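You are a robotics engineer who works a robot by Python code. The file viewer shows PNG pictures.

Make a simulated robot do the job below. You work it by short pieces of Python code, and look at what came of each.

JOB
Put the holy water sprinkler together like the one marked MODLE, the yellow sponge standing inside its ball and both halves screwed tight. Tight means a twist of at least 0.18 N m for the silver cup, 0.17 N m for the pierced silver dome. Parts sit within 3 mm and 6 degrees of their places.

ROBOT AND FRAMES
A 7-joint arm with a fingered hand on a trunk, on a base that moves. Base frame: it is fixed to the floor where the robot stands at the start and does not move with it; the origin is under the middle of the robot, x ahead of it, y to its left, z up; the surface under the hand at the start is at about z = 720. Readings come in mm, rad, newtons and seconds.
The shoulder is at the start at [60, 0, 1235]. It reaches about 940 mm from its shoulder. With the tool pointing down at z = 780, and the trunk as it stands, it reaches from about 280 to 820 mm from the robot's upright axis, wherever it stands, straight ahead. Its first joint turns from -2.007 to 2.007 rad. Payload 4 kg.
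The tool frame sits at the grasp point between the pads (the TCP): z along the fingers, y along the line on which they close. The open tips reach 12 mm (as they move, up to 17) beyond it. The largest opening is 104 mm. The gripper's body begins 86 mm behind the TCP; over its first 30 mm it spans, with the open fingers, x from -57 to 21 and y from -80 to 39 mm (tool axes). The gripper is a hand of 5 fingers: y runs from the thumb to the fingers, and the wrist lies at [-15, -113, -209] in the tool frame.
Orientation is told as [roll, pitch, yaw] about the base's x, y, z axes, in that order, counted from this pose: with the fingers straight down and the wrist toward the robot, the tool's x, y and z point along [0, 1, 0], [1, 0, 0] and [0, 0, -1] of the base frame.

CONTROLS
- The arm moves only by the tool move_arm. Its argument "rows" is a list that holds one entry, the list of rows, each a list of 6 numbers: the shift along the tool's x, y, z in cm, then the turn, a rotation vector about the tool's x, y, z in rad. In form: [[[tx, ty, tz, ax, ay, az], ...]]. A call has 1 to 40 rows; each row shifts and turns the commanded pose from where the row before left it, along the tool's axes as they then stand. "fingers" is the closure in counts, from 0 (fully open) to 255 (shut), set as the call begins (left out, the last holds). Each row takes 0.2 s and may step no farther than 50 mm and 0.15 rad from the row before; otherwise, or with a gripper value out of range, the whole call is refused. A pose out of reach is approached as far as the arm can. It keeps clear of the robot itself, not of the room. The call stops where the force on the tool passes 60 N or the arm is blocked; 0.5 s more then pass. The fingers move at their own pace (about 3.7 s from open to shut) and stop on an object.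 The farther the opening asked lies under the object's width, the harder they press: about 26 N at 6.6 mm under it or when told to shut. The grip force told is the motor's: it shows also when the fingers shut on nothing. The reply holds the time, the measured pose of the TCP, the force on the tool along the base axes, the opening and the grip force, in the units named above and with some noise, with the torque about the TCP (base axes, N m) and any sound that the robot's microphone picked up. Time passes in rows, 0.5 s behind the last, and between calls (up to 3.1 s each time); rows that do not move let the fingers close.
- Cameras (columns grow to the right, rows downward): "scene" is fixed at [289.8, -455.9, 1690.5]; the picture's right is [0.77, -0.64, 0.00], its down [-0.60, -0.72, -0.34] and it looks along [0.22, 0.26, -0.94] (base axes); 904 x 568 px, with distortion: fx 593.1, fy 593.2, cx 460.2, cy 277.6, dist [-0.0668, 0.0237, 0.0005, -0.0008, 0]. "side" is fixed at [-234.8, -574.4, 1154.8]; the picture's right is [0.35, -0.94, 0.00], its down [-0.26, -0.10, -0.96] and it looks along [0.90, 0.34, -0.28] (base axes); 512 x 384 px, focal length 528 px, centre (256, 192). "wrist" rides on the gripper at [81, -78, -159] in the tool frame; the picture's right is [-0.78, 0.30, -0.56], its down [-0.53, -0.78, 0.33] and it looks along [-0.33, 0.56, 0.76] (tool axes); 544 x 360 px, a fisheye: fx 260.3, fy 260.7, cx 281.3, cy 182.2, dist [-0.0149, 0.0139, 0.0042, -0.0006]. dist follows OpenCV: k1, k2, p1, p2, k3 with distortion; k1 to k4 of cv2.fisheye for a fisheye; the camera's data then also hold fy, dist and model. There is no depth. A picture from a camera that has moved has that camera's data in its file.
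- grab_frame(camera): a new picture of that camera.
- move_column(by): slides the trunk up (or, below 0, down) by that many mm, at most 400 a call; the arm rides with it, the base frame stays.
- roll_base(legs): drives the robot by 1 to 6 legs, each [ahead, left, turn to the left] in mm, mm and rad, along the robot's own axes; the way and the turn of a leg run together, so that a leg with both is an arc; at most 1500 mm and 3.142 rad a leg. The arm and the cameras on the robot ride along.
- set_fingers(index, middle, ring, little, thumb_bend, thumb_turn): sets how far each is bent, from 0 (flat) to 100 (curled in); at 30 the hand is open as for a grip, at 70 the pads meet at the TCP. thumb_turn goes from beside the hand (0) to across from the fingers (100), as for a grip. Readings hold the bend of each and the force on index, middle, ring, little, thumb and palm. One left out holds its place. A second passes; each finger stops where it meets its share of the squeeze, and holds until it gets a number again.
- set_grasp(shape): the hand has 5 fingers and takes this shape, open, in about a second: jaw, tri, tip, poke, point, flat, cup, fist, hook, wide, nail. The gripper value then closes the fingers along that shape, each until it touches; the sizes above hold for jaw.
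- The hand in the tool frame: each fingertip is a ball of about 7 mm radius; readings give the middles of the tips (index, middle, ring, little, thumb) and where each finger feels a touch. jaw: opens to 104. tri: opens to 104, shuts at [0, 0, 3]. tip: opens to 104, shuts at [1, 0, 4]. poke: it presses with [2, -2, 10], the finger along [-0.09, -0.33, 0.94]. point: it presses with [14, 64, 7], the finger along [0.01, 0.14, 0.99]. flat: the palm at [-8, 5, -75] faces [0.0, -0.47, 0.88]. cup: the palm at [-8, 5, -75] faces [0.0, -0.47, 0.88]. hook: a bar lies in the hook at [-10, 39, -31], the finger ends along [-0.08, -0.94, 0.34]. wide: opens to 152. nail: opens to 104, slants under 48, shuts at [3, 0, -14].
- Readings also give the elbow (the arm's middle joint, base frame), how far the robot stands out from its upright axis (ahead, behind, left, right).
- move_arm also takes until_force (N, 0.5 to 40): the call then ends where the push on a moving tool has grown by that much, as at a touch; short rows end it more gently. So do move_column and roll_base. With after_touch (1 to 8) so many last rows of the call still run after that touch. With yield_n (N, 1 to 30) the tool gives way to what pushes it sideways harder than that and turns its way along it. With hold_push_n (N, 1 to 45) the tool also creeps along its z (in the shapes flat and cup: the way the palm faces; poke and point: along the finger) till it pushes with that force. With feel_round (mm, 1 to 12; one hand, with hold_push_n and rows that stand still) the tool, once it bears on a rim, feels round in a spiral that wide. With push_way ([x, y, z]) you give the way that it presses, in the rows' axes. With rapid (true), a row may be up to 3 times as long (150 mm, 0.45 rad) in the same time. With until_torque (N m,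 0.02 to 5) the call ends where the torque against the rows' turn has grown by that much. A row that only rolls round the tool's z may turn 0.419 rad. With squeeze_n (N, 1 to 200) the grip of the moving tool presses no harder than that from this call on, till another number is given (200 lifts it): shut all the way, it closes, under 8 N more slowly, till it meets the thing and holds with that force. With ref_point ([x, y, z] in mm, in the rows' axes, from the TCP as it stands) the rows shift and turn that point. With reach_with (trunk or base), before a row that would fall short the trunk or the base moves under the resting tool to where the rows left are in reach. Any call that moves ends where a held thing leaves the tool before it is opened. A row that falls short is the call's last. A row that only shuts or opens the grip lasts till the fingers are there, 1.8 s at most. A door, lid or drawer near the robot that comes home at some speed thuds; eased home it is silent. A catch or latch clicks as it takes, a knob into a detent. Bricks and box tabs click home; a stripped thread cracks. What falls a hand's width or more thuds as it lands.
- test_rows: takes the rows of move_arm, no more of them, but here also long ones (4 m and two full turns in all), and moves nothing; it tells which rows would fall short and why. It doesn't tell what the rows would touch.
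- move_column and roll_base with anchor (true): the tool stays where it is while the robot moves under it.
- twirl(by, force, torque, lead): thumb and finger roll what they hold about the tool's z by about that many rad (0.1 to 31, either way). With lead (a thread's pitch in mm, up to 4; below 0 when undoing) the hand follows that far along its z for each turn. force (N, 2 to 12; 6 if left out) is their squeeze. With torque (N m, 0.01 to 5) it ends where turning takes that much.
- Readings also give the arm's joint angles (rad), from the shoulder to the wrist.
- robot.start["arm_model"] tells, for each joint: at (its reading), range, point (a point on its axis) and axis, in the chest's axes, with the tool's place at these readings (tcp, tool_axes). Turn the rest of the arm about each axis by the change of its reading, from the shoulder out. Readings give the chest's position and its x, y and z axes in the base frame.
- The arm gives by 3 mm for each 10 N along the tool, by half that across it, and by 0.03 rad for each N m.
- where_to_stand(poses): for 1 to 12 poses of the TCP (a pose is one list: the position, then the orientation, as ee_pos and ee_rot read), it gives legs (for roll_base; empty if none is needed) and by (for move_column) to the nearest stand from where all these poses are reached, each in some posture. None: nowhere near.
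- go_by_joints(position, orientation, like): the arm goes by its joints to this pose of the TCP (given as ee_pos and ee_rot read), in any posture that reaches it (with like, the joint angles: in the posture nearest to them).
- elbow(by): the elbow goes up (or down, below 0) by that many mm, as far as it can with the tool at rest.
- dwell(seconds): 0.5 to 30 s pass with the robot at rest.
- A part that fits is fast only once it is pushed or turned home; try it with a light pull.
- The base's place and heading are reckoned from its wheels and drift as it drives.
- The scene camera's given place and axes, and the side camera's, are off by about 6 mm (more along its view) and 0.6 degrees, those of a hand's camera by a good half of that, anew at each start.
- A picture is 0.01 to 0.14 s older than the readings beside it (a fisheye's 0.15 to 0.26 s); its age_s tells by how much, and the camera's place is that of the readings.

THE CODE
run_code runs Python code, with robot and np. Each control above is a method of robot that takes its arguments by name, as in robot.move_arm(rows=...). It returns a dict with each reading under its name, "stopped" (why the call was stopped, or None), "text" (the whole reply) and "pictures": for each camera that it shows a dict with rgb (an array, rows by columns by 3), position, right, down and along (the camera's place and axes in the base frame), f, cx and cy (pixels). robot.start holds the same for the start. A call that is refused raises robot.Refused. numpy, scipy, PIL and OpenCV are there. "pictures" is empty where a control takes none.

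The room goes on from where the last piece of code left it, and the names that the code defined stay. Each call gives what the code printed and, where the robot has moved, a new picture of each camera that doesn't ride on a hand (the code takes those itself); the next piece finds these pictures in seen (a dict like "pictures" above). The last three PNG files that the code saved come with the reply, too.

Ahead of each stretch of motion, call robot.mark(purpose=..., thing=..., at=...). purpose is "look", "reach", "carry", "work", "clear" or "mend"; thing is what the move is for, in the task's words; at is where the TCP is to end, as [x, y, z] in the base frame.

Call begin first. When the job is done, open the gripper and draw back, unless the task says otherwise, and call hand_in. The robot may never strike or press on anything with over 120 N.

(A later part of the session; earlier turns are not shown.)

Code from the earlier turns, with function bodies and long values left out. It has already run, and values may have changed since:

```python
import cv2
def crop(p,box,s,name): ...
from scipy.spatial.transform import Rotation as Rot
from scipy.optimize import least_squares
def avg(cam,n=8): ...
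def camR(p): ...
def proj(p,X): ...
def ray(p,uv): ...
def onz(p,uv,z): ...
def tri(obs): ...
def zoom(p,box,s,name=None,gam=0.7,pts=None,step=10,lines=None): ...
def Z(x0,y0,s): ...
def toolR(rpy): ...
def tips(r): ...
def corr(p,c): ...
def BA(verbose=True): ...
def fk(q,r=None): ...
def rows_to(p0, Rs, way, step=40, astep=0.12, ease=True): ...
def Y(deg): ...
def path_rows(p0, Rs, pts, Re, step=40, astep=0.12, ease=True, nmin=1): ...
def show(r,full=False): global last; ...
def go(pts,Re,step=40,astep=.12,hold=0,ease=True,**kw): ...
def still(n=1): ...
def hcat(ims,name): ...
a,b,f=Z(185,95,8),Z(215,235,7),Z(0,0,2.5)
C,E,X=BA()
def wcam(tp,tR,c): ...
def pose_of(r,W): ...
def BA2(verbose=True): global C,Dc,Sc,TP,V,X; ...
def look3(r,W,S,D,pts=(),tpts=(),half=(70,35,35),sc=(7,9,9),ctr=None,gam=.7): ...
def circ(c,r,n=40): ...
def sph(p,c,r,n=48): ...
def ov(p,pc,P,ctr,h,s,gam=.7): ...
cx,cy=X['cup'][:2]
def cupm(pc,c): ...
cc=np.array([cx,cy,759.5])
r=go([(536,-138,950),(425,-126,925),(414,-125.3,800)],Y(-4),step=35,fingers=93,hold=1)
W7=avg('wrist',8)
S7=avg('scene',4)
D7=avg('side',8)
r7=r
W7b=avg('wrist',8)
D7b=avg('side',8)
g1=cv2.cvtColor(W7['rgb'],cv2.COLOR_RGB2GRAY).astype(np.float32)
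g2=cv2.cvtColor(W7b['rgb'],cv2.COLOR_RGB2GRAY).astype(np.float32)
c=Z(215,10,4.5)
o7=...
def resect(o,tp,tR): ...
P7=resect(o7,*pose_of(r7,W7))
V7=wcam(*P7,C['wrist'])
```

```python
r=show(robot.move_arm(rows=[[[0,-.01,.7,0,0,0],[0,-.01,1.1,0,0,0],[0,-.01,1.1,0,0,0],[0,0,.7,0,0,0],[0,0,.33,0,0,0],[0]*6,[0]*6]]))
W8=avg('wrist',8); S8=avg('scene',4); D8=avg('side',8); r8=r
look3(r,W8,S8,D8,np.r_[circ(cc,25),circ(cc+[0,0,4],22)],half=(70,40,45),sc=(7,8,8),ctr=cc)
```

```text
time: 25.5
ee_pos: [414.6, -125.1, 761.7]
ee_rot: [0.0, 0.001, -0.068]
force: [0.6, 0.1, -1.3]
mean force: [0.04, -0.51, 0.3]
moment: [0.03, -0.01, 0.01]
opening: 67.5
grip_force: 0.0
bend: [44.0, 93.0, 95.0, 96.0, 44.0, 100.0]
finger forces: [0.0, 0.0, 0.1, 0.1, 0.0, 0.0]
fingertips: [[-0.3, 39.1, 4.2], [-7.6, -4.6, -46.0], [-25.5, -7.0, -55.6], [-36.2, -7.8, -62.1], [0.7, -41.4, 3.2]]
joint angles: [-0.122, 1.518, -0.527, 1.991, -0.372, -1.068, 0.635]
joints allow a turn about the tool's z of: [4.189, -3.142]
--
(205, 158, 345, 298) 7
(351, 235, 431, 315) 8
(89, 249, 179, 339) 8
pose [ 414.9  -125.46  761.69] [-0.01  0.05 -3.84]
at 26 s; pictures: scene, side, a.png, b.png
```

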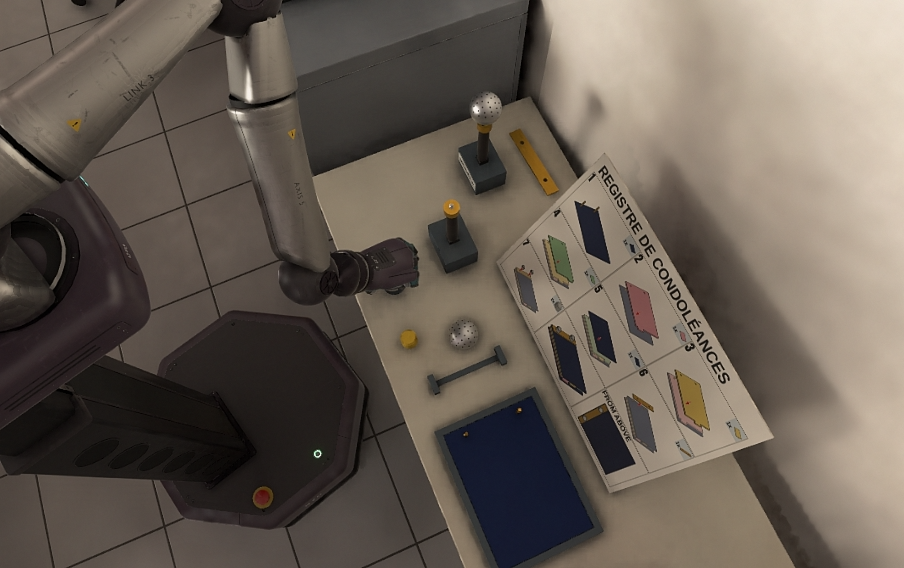

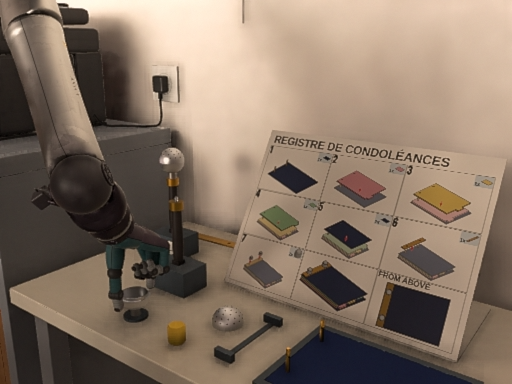

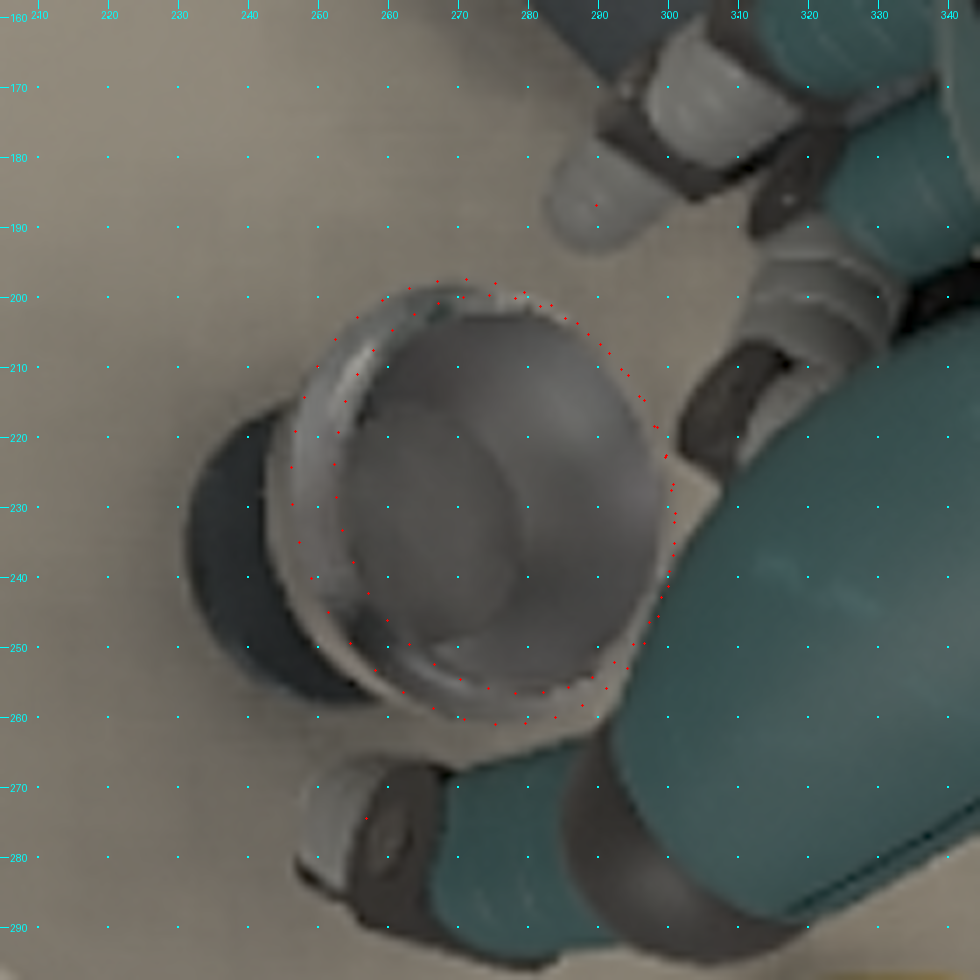

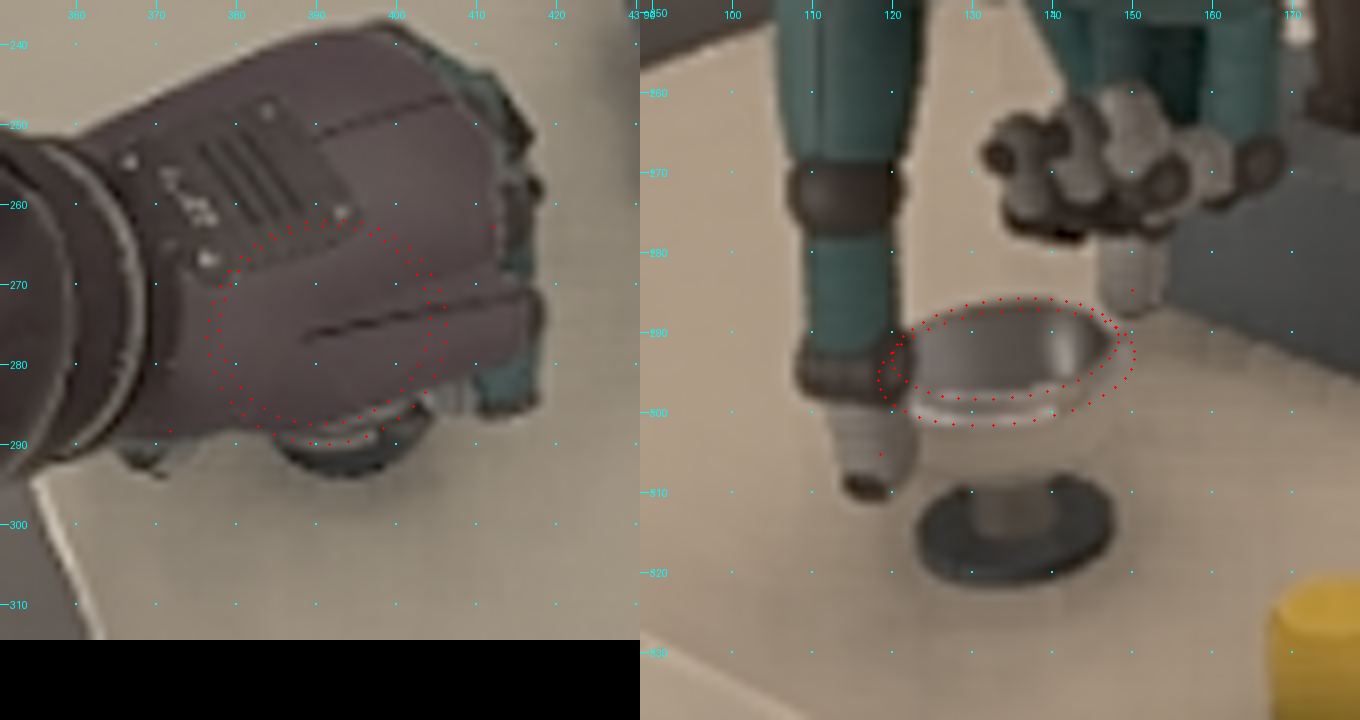

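```python
r=show(robot.move_arm(rows=[[[.04,-.04,.12,0,0,0]]+[[0]*6]*5],fingers=255,squeeze_n=8))
W9=avg('wrist',8); S9=avg('scene',4); D9=avg('side',8); r9=r
look3(r,W9,S9,D9,np.r_[circ(cc,25),circ(cc+[0,0,4],22)],half=(70,40,45),sc=(7,8,8),ctr=cc)
```

```text
time: 27.3
ee_pos: [414.1, -124.7, 760.2]
ee_rot: [-0.001, 0.001, -0.068]
force: [-0.1, -0.5, 0.4]
mean force: [-0.07, 0.03, 0.03]
moment: [-0.01, -0.03, 0.0]
opening: 43.4
grip_force: 8.4
bend: [55.0, 96.0, 98.0, 99.0, 51.0, 100.0]
finger forces: [7.3, 0.0, 0.1, 0.0, 7.1, 0.0]
fingertips: [[0.0, 27.5, 3.8], [-7.8, -4.7, -51.6], [-24.6, -6.7, -59.3], [-36.2, -7.5, -66.2], [-0.2, -31.3, 2.5]]
touch: [[1.0, 22.8, 3.0], -, -, -, [-0.8, -25.5, 1.8]]
joint angles: [-0.122, 1.524, -0.525, 1.988, -0.368, -1.07, 0.634]
joints allow a turn about the tool's z of: [4.189, -3.142]
--
(206, 157, 346, 297) 7
(351, 235, 431, 315) 8
(89, 249, 179, 339) 8
pose [ 414.57 -125.35  760.16] [-0.09  0.05 -3.85]
at 27 s; pictures: scene, side, a.png, b.png
```

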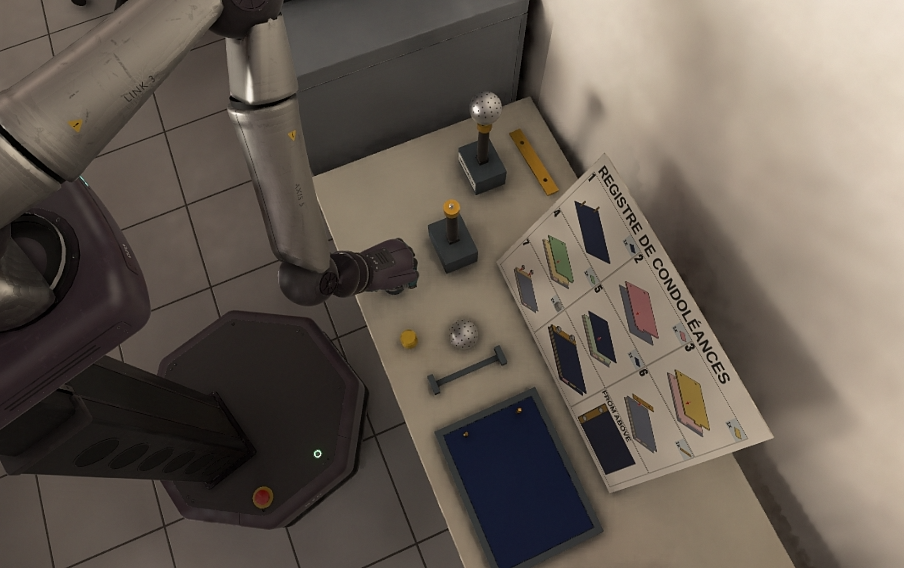

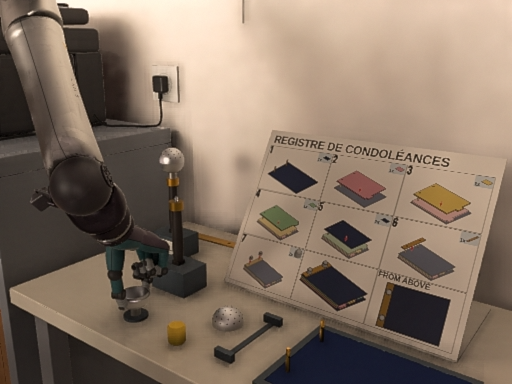

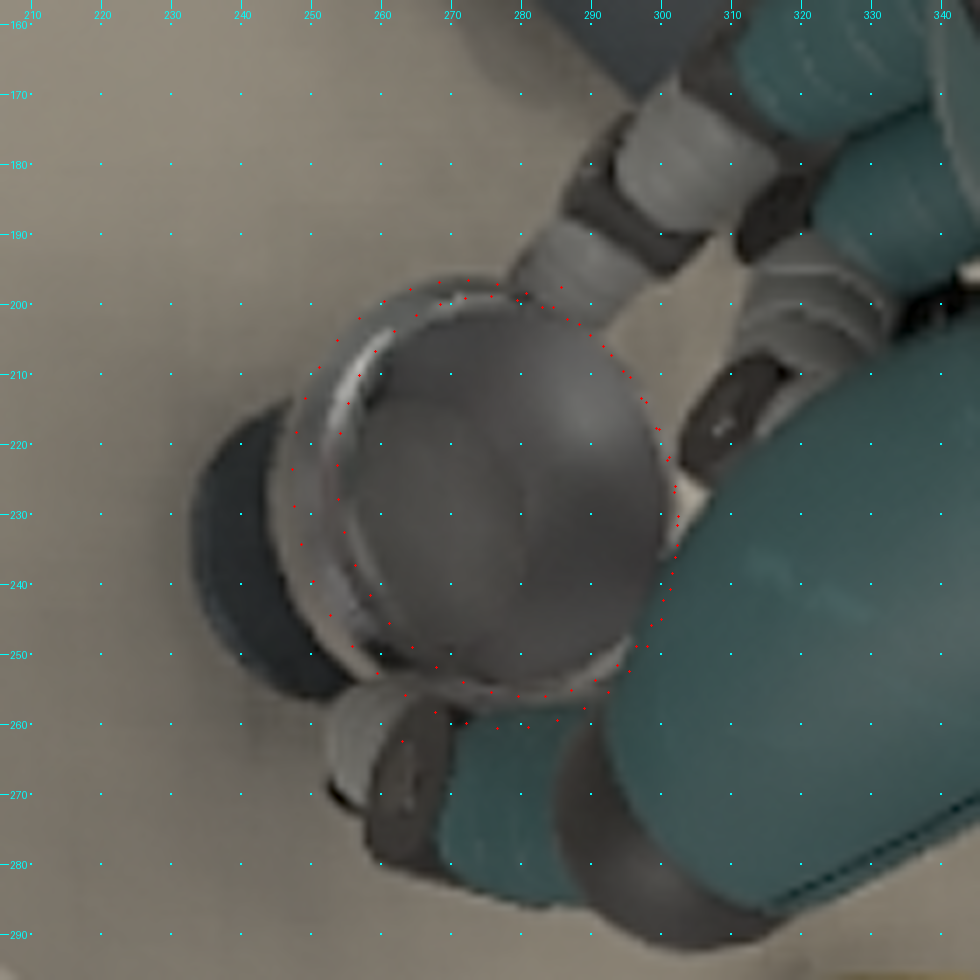

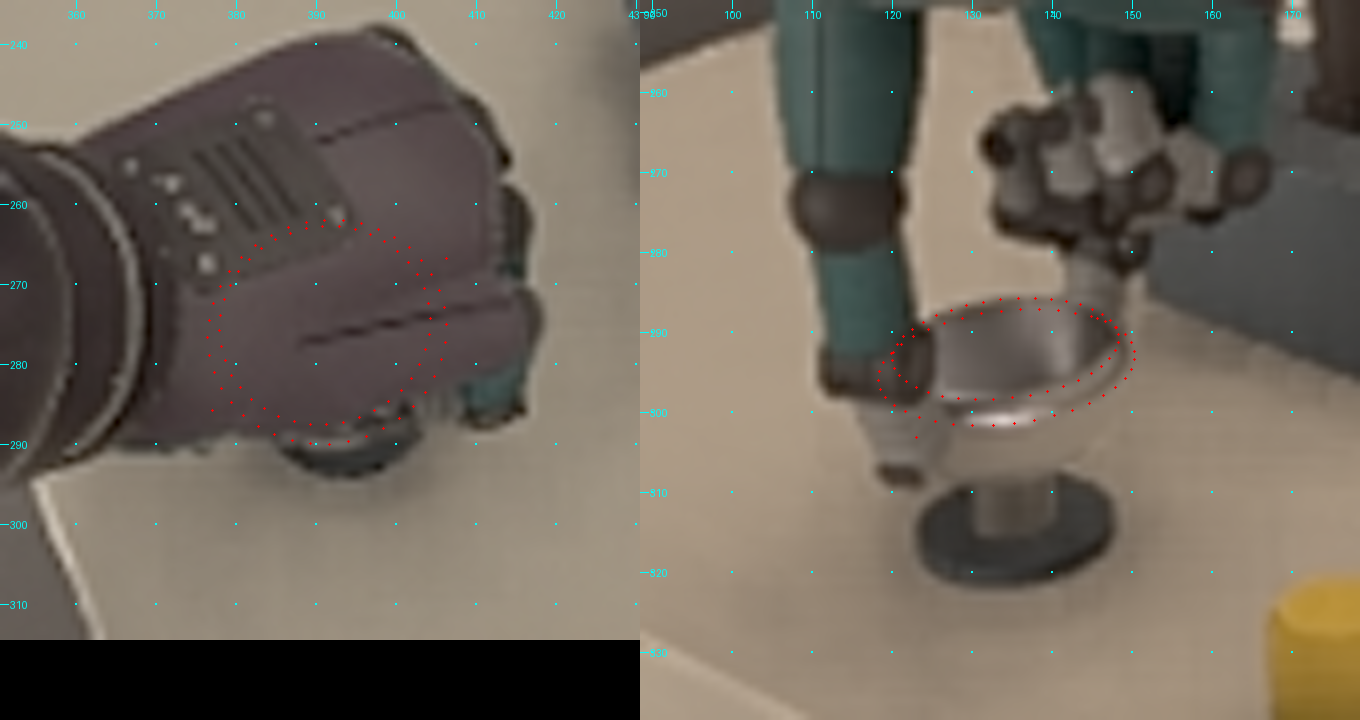

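```python
robot.mark(purpose='carry',thing='silver cup',at=[535.5,-138.7,927])
rows=[[0,0,-.3,0,0,0],[0,0,-.7,0,0,0]]
p=np.array([414.6,-125.3,770.2]); Rn=toolR([-0.001,0.001,-0.068])
rows+=path_rows(p,Rn,[(414.6,-125.3,900),(480,-133,985),(535.6,-138.7,948)],Y(-3.9),step=30)+[[0]*6]*3
r=show(robot.move_arm(rows=[rows]))
W10=avg('wrist',8); S10=avg('scene',6); D10=avg('side',8); r10=r
cupT=lambda c: np.r_[circ(c,25),circ(np.array(c)-[0,0,4],22),circ(np.array(c)+[0,0,37],8,16)]
look3(r,W10,S10,D10,np.r_[[X['stud']],circ(X['htop']+[0,0,14],12,20)],cupT([0,-1.9,.4]),half=(70,40,45),sc=(7,8,8),ctr=np.array(r['ee_pos'])-[0,0,25])
```

```text
time: 31.0
ee_pos: [536.7, -137.6, 946.5]
ee_rot: [-0.001, 0.001, -0.068]
force: [-0.1, -0.3, -1.3]
mean force: [0.29, -0.46, -0.88]
moment: [0.01, -0.01, 0.0]
opening: 43.1
grip_force: 7.9
bend: [55.0, 100.0, 100.0, 100.0, 54.0, 100.0]
finger forces: [6.7, 0.0, 0.1, 0.1, 6.8, 0.1]
fingertips: [[0.0, 27.5, 3.8], [-8.2, -2.1, -58.5], [-25.1, -4.5, -65.3], [-36.6, -5.8, -70.1], [-0.2, -31.3, 2.5]]
touch: [[0.8, 21.8, 3.4], -, -, -, [-1.2, -26.7, 2.1]]
joint angles: [-0.195, 0.976, -0.71, 1.937, -1.002, -0.672, 1.122]
joints allow a turn about the tool's z of: [3.665, -5.76]
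--
(191, 159, 331, 299) 7
(412, 153, 492, 233) 8
(130, 133, 220, 223) 8
pose [ 535.75 -137.89  946.47] [-0.05  0.07 -3.85]
at 31 s; pictures: scene, side, a.png, b.png
```

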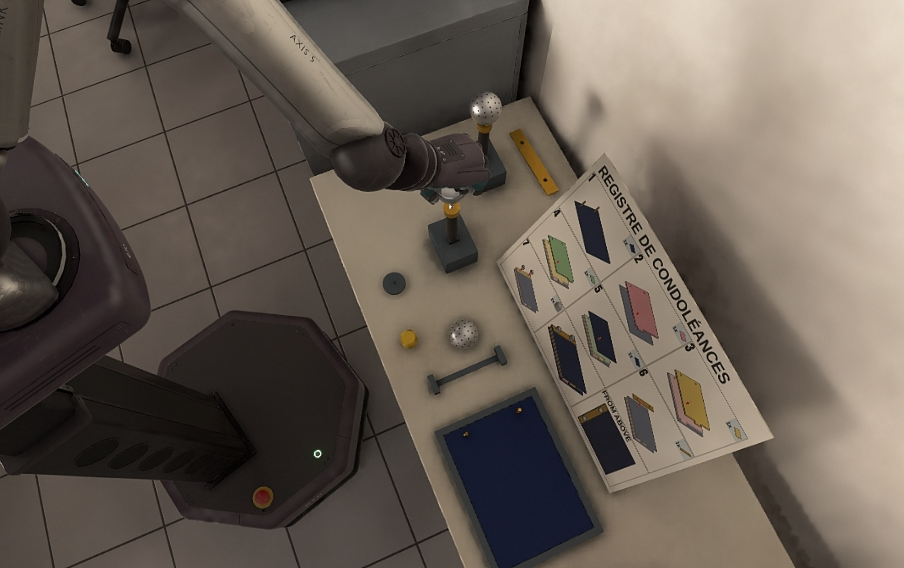

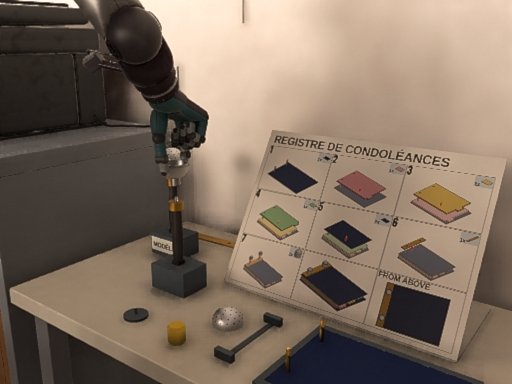

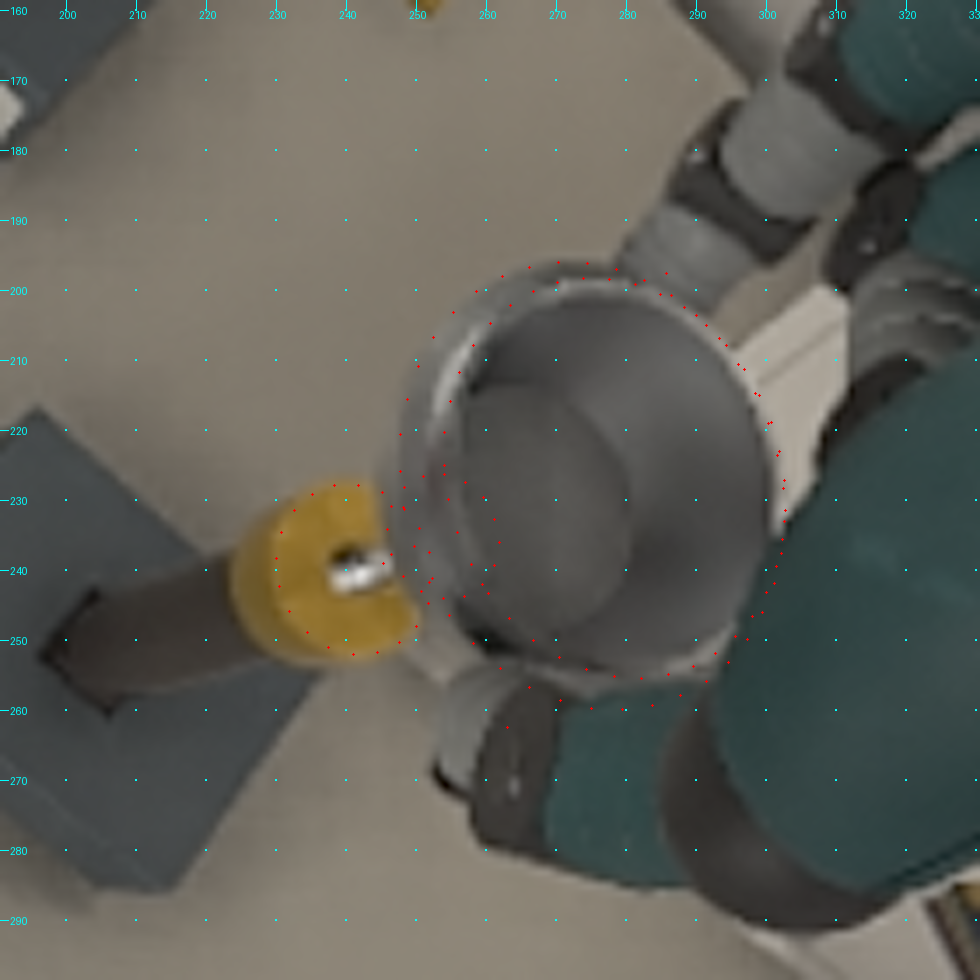

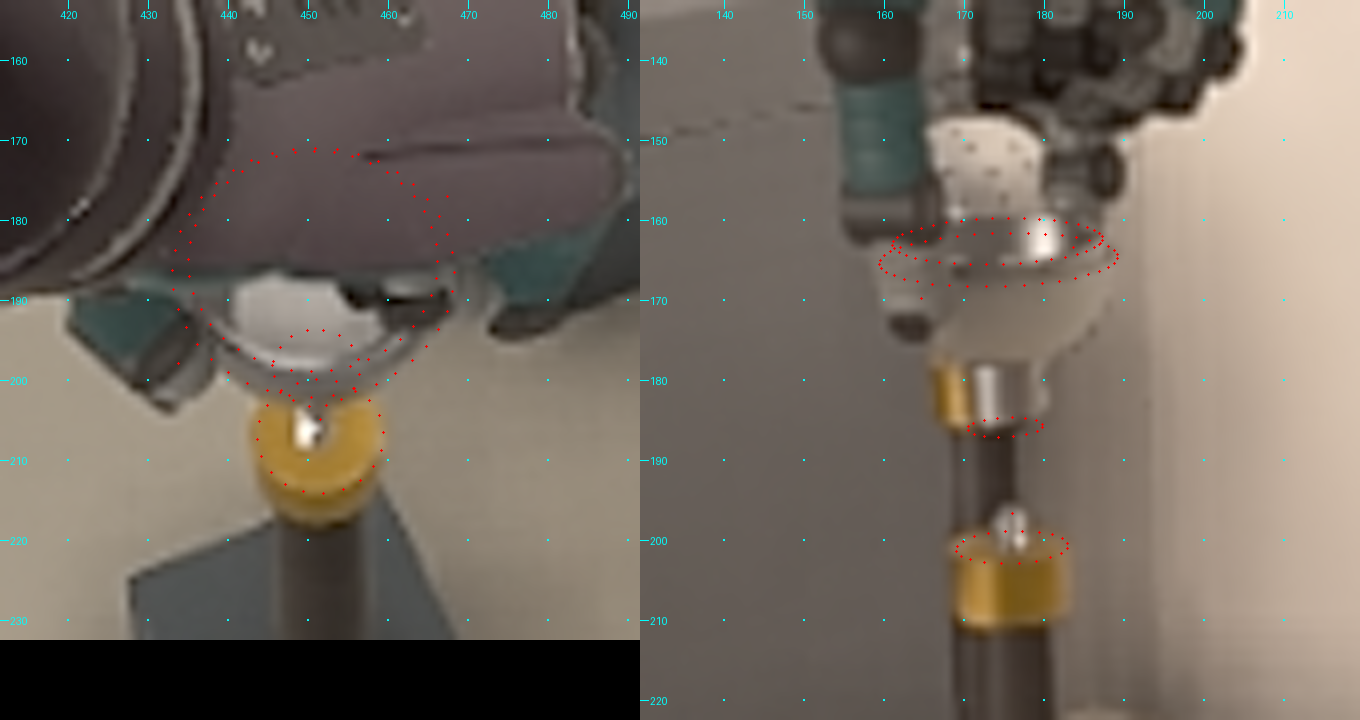

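```python
r=show(robot.move_arm(rows=[[[-.015,-.015,.5,0,0,0],[-.015,-.015,.5,0,0,0],[0,0,.4,0,0,0]]+[[0,0,.15,0,0,0]]*10],until_force=2.5))
W11=avg('wrist',8); S11=avg('scene',6); D11=avg('side',8); r11=r
look3(r,W11,S11,D11,np.r_[[X['stud']],circ(X['htop']+[0,0,14],12,20)],cupT([0,-1.9,.4]),half=(70,40,45),sc=(7,8,8),ctr=np.array(r['ee_pos'])-[0,0,25])
```

```text
time: 33.9
ee_pos: [536.7, -138.9, 918.9]
ee_rot: [-0.001, 0.001, -0.068]
force: [0.1, 0.0, -1.9]
moment: [0.03, 0.01, -0.02]
opening: 43.4
grip_force: 8.2
bend: [54.0, 100.0, 100.0, 100.0, 52.0, 100.0]
finger forces: [7.6, 0.0, 0.0, 0.0, 7.5, 0.0]
fingertips: [[0.0, 27.5, 3.8], [-8.2, -2.1, -58.5], [-24.9, -4.7, -66.8], [-36.5, -5.4, -70.4], [-0.2, -31.3, 2.5]]
touch: [[0.7, 22.8, 3.6], -, -, -, [-0.7, -24.9, 1.5]]
joint angles: [-0.182, 1.054, -0.688, 1.915, -0.913, -0.698, 1.063]
joints allow a turn about the tool's z of: [3.665, -5.76]
--
(191, 160, 331, 300) 7
(413, 162, 493, 242) 8
(131, 149, 221, 239) 8
pose [ 536.95 -139.38  918.89] [-0.07  0.07 -3.89]
at 34 s; pictures: scene, side, a.png, b.png
```

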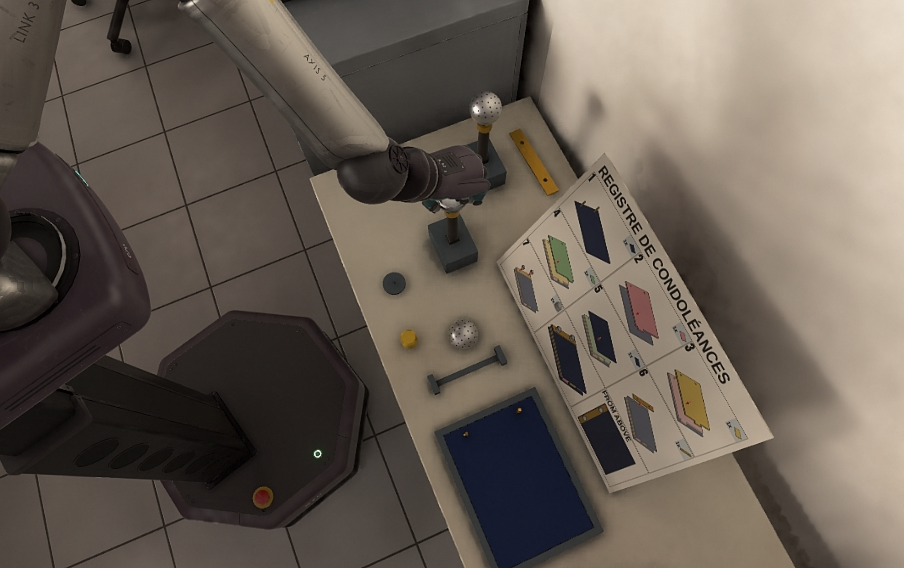

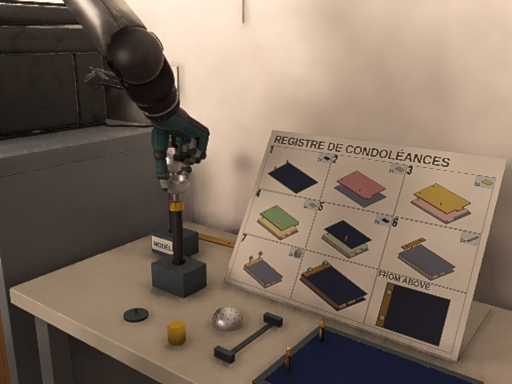

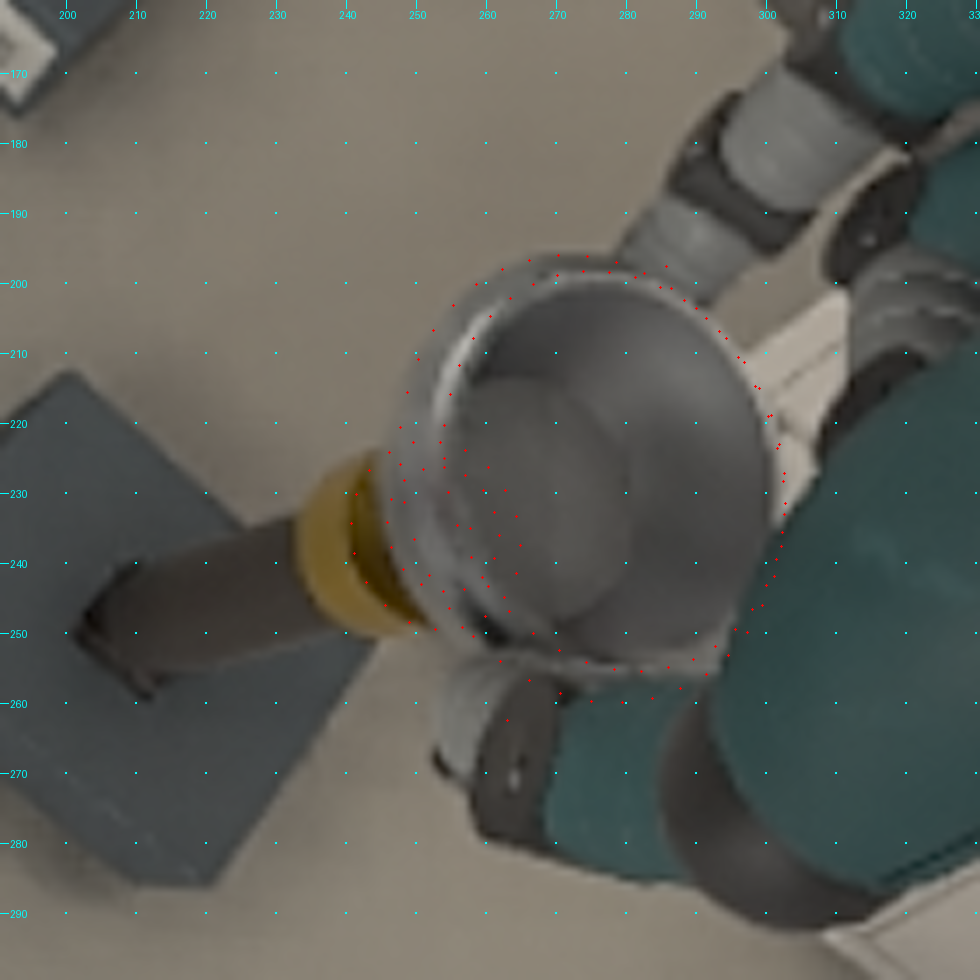

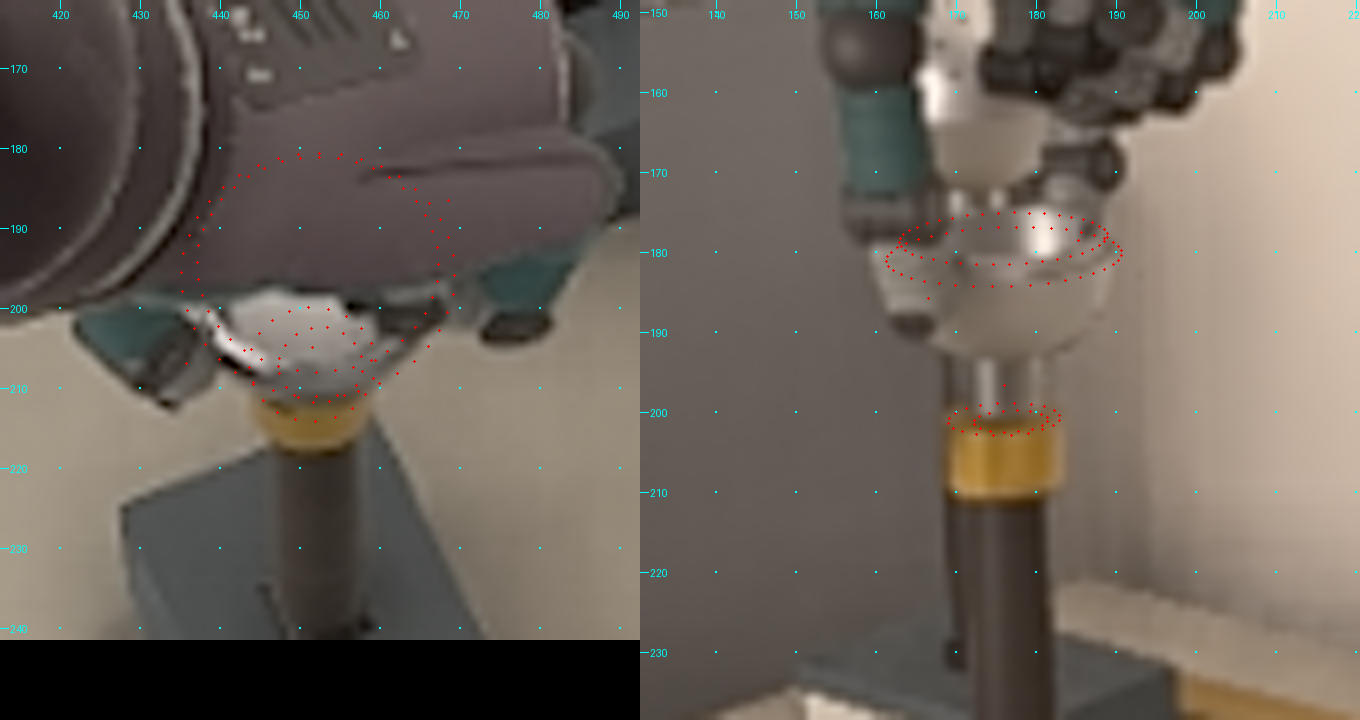

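```python
r=show(robot.move_arm(rows=[[[0,0,.08,0,0,0]]*8],until_force=2.5))
W12=avg('wrist',8); S12=avg('scene',6); D12=avg('side',12); r12=r
look3(r,W12,S12,D12,np.r_[[X['stud']],circ(X['htop']+[0,0,14],12,20)],cupT([0,-1.9,.4]),half=(70,40,45),sc=(7,8,8),ctr=np.array(r['ee_pos'])-[0,0,25])
hcat([zoom(d,(156,168,196,216),11) for d in(D10,D11,D12)],'c.png')
```

```text
time: 35.0
ee_pos: [536.8, -139.0, 918.6]
ee_rot: [-0.001, 0.001, -0.068]
force: [-0.4, 0.8, 0.5]
moment: [0.02, 0.0, 0.03]
opening: 43.1
grip_force: 8.2
bend: [55.0, 100.0, 100.0, 100.0, 51.0, 100.0]
finger forces: [7.6, 0.0, 0.1, 0.0, 7.6, 0.1]
fingertips: [[0.0, 27.5, 3.8], [-8.2, -2.1, -58.5], [-24.9, -4.7, -66.8], [-36.5, -5.4, -70.4], [-0.2, -31.3, 2.5]]
touch: [[0.4, 22.6, 3.1], -, -, -, [-1.0, -24.5, 0.9]]
joint angles: [-0.18, 1.054, -0.686, 1.913, -0.913, -0.696, 1.063]
joints allow a turn about the tool's z of: [3.665, -5.76]
stopped in row 3: the force on the tool changed by as much as was asked; the commanded pose now lies on the row's line, as far along as the tool got
--
(191, 160, 331, 300) 7
(413, 162, 493, 242) 8
(131, 149, 221, 239) 8
pose [ 537.03 -139.48  918.63] [-0.06  0.07 -3.9 ]
at 35 s; pictures: scene, side, a.png, b.png, c.png
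```

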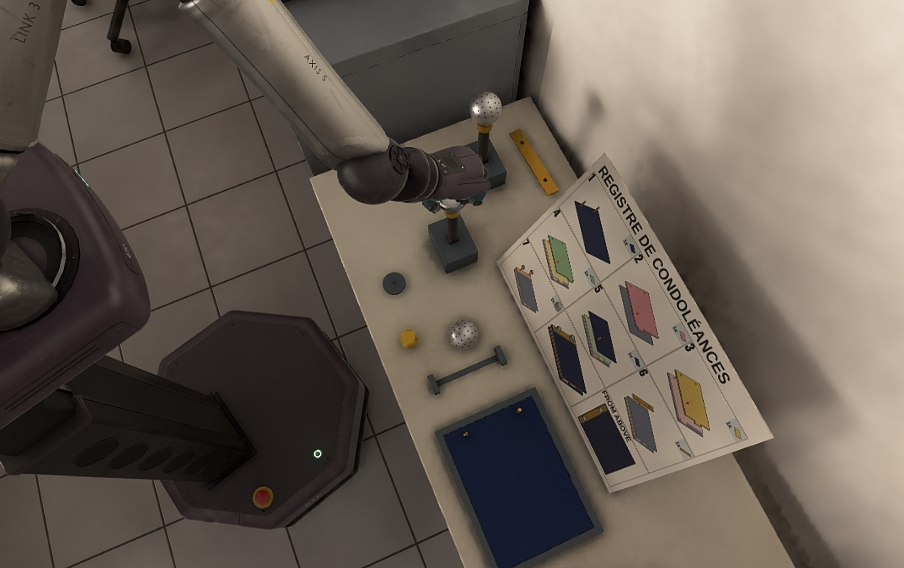

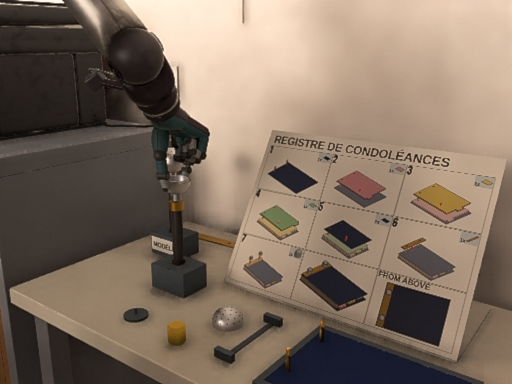

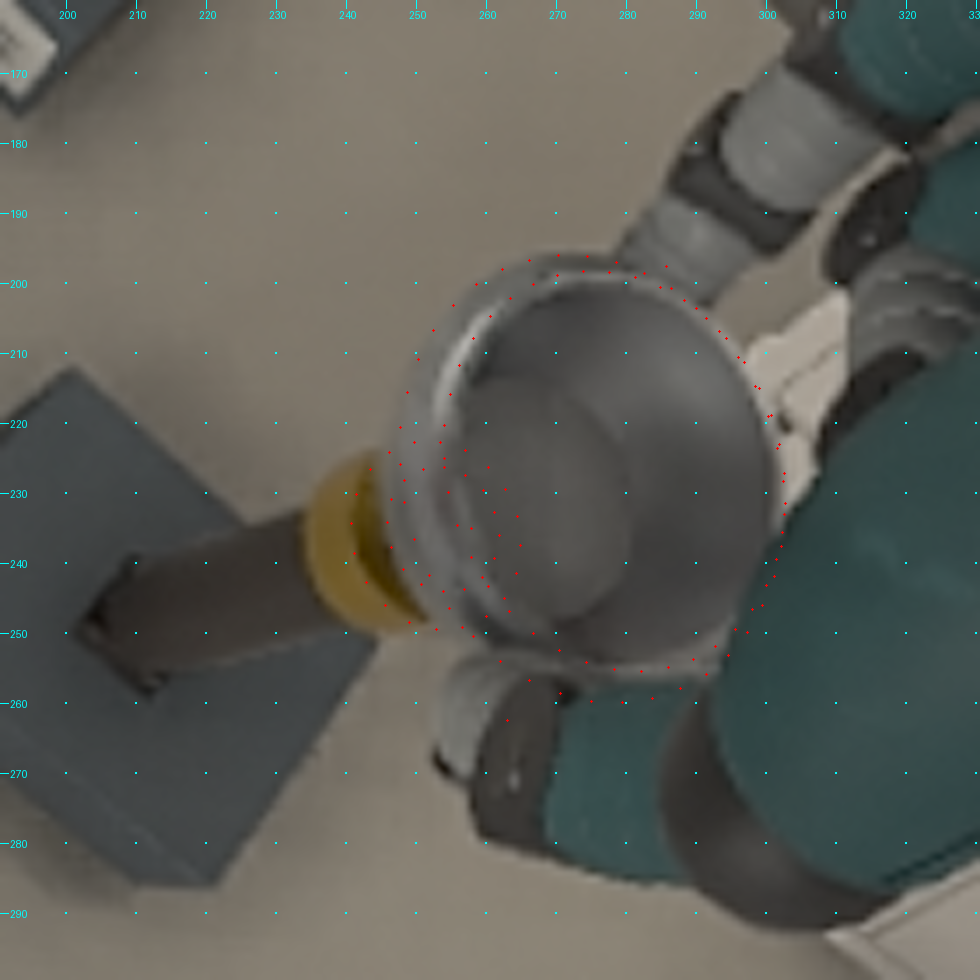

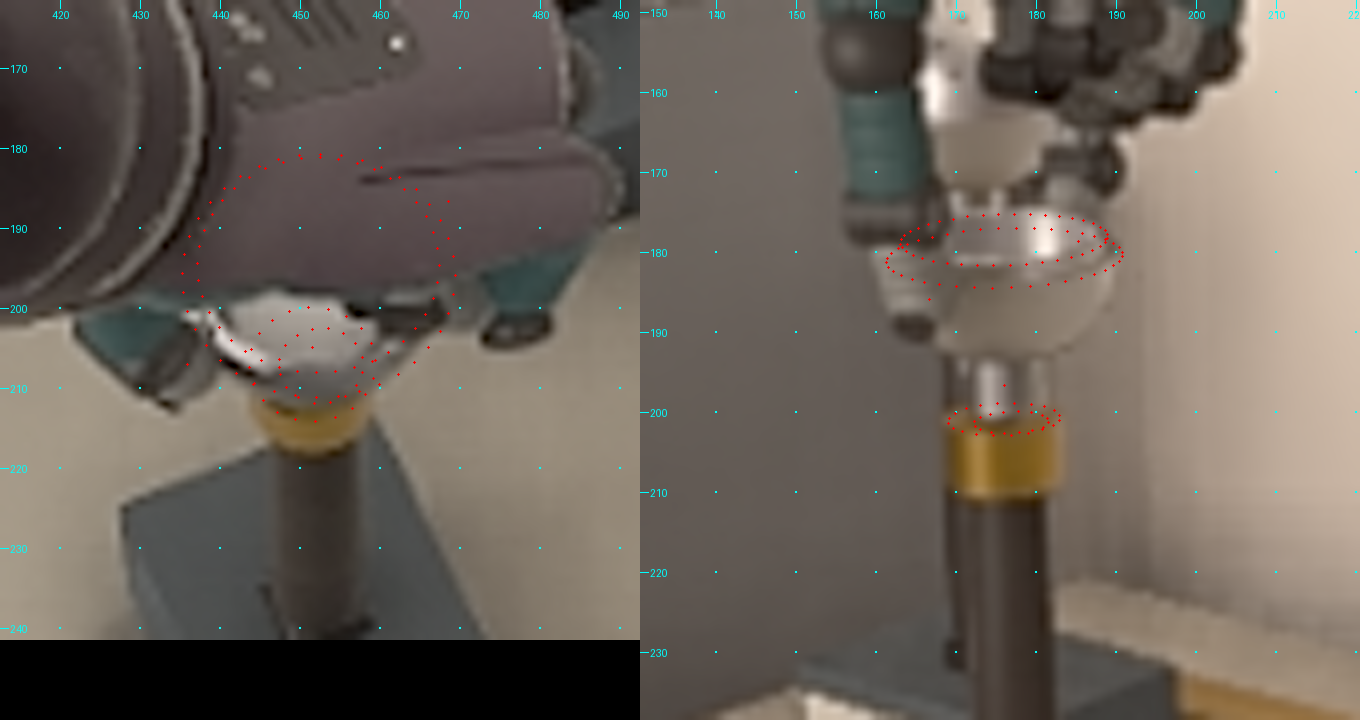

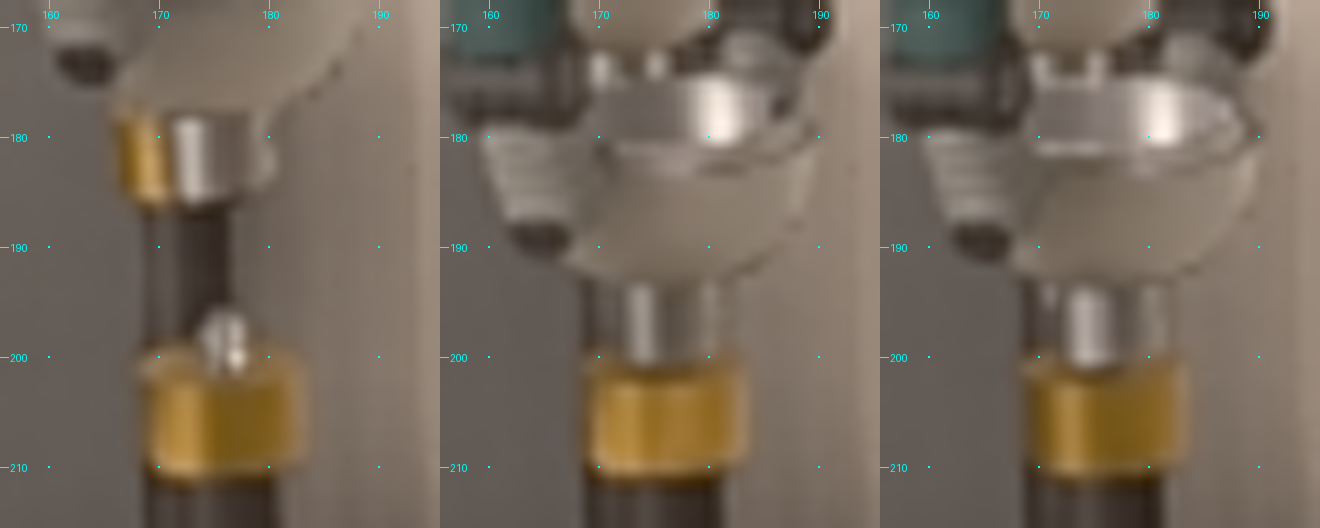

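```python
robot.mark(purpose='work',thing='screw the silver cup tight',at=[536.5,-139,917])
r=show(robot.twirl(by=9.0,force=8,torque=0.25,lead=1.0))
W13=avg('wrist',8); S13=avg('scene',6); D13=avg('side',12); r13=r
look3(r,W13,S13,D13,np.r_[[X['stud']],circ(X['htop']+[0,0,14],12,20)],cupT([0,-1.9,.4]),half=(70,40,45),sc=(7,8,8),ctr=np.array(r['ee_pos'])-[0,0,25])
hcat([zoom(d,(156,168,196,216),11) for d in(D12,D13)],'c.png')
```

```text
time: 65.2
ee_pos: [535.5, -138.9, 918.0]
ee_rot: [-0.001, 0.001, -0.068]
force: [0.8, -0.8, 0.6]
moment: [-0.02, 0.03, 0.02]
opening: 49.6
grip_force: 0.0
bend: [52.0, 96.0, 98.0, 99.0, 53.0, 100.0]
finger forces: [0.1, 0.1, 0.1, 0.0, 0.1, 0.1]
fingertips: [[9.2, 30.3, 3.6], [-8.2, -3.0, -51.7], [-24.8, -6.7, -59.9], [-37.1, -6.2, -66.8], [-8.4, -33.0, 3.0]]
joint angles: [-0.18, 1.058, -0.684, 1.913, -0.906, -0.7, 1.059]
fingers rolled: 8.988
strokes: 15
--
(190, 160, 330, 300) 7
(412, 163, 492, 243) 8
(131, 149, 221, 239) 8
pose [ 535.81 -139.93  917.82] [-0.08  0.06 -3.87]
at 65 s; pictures: scene, side, a.png, b.png, c.png
```

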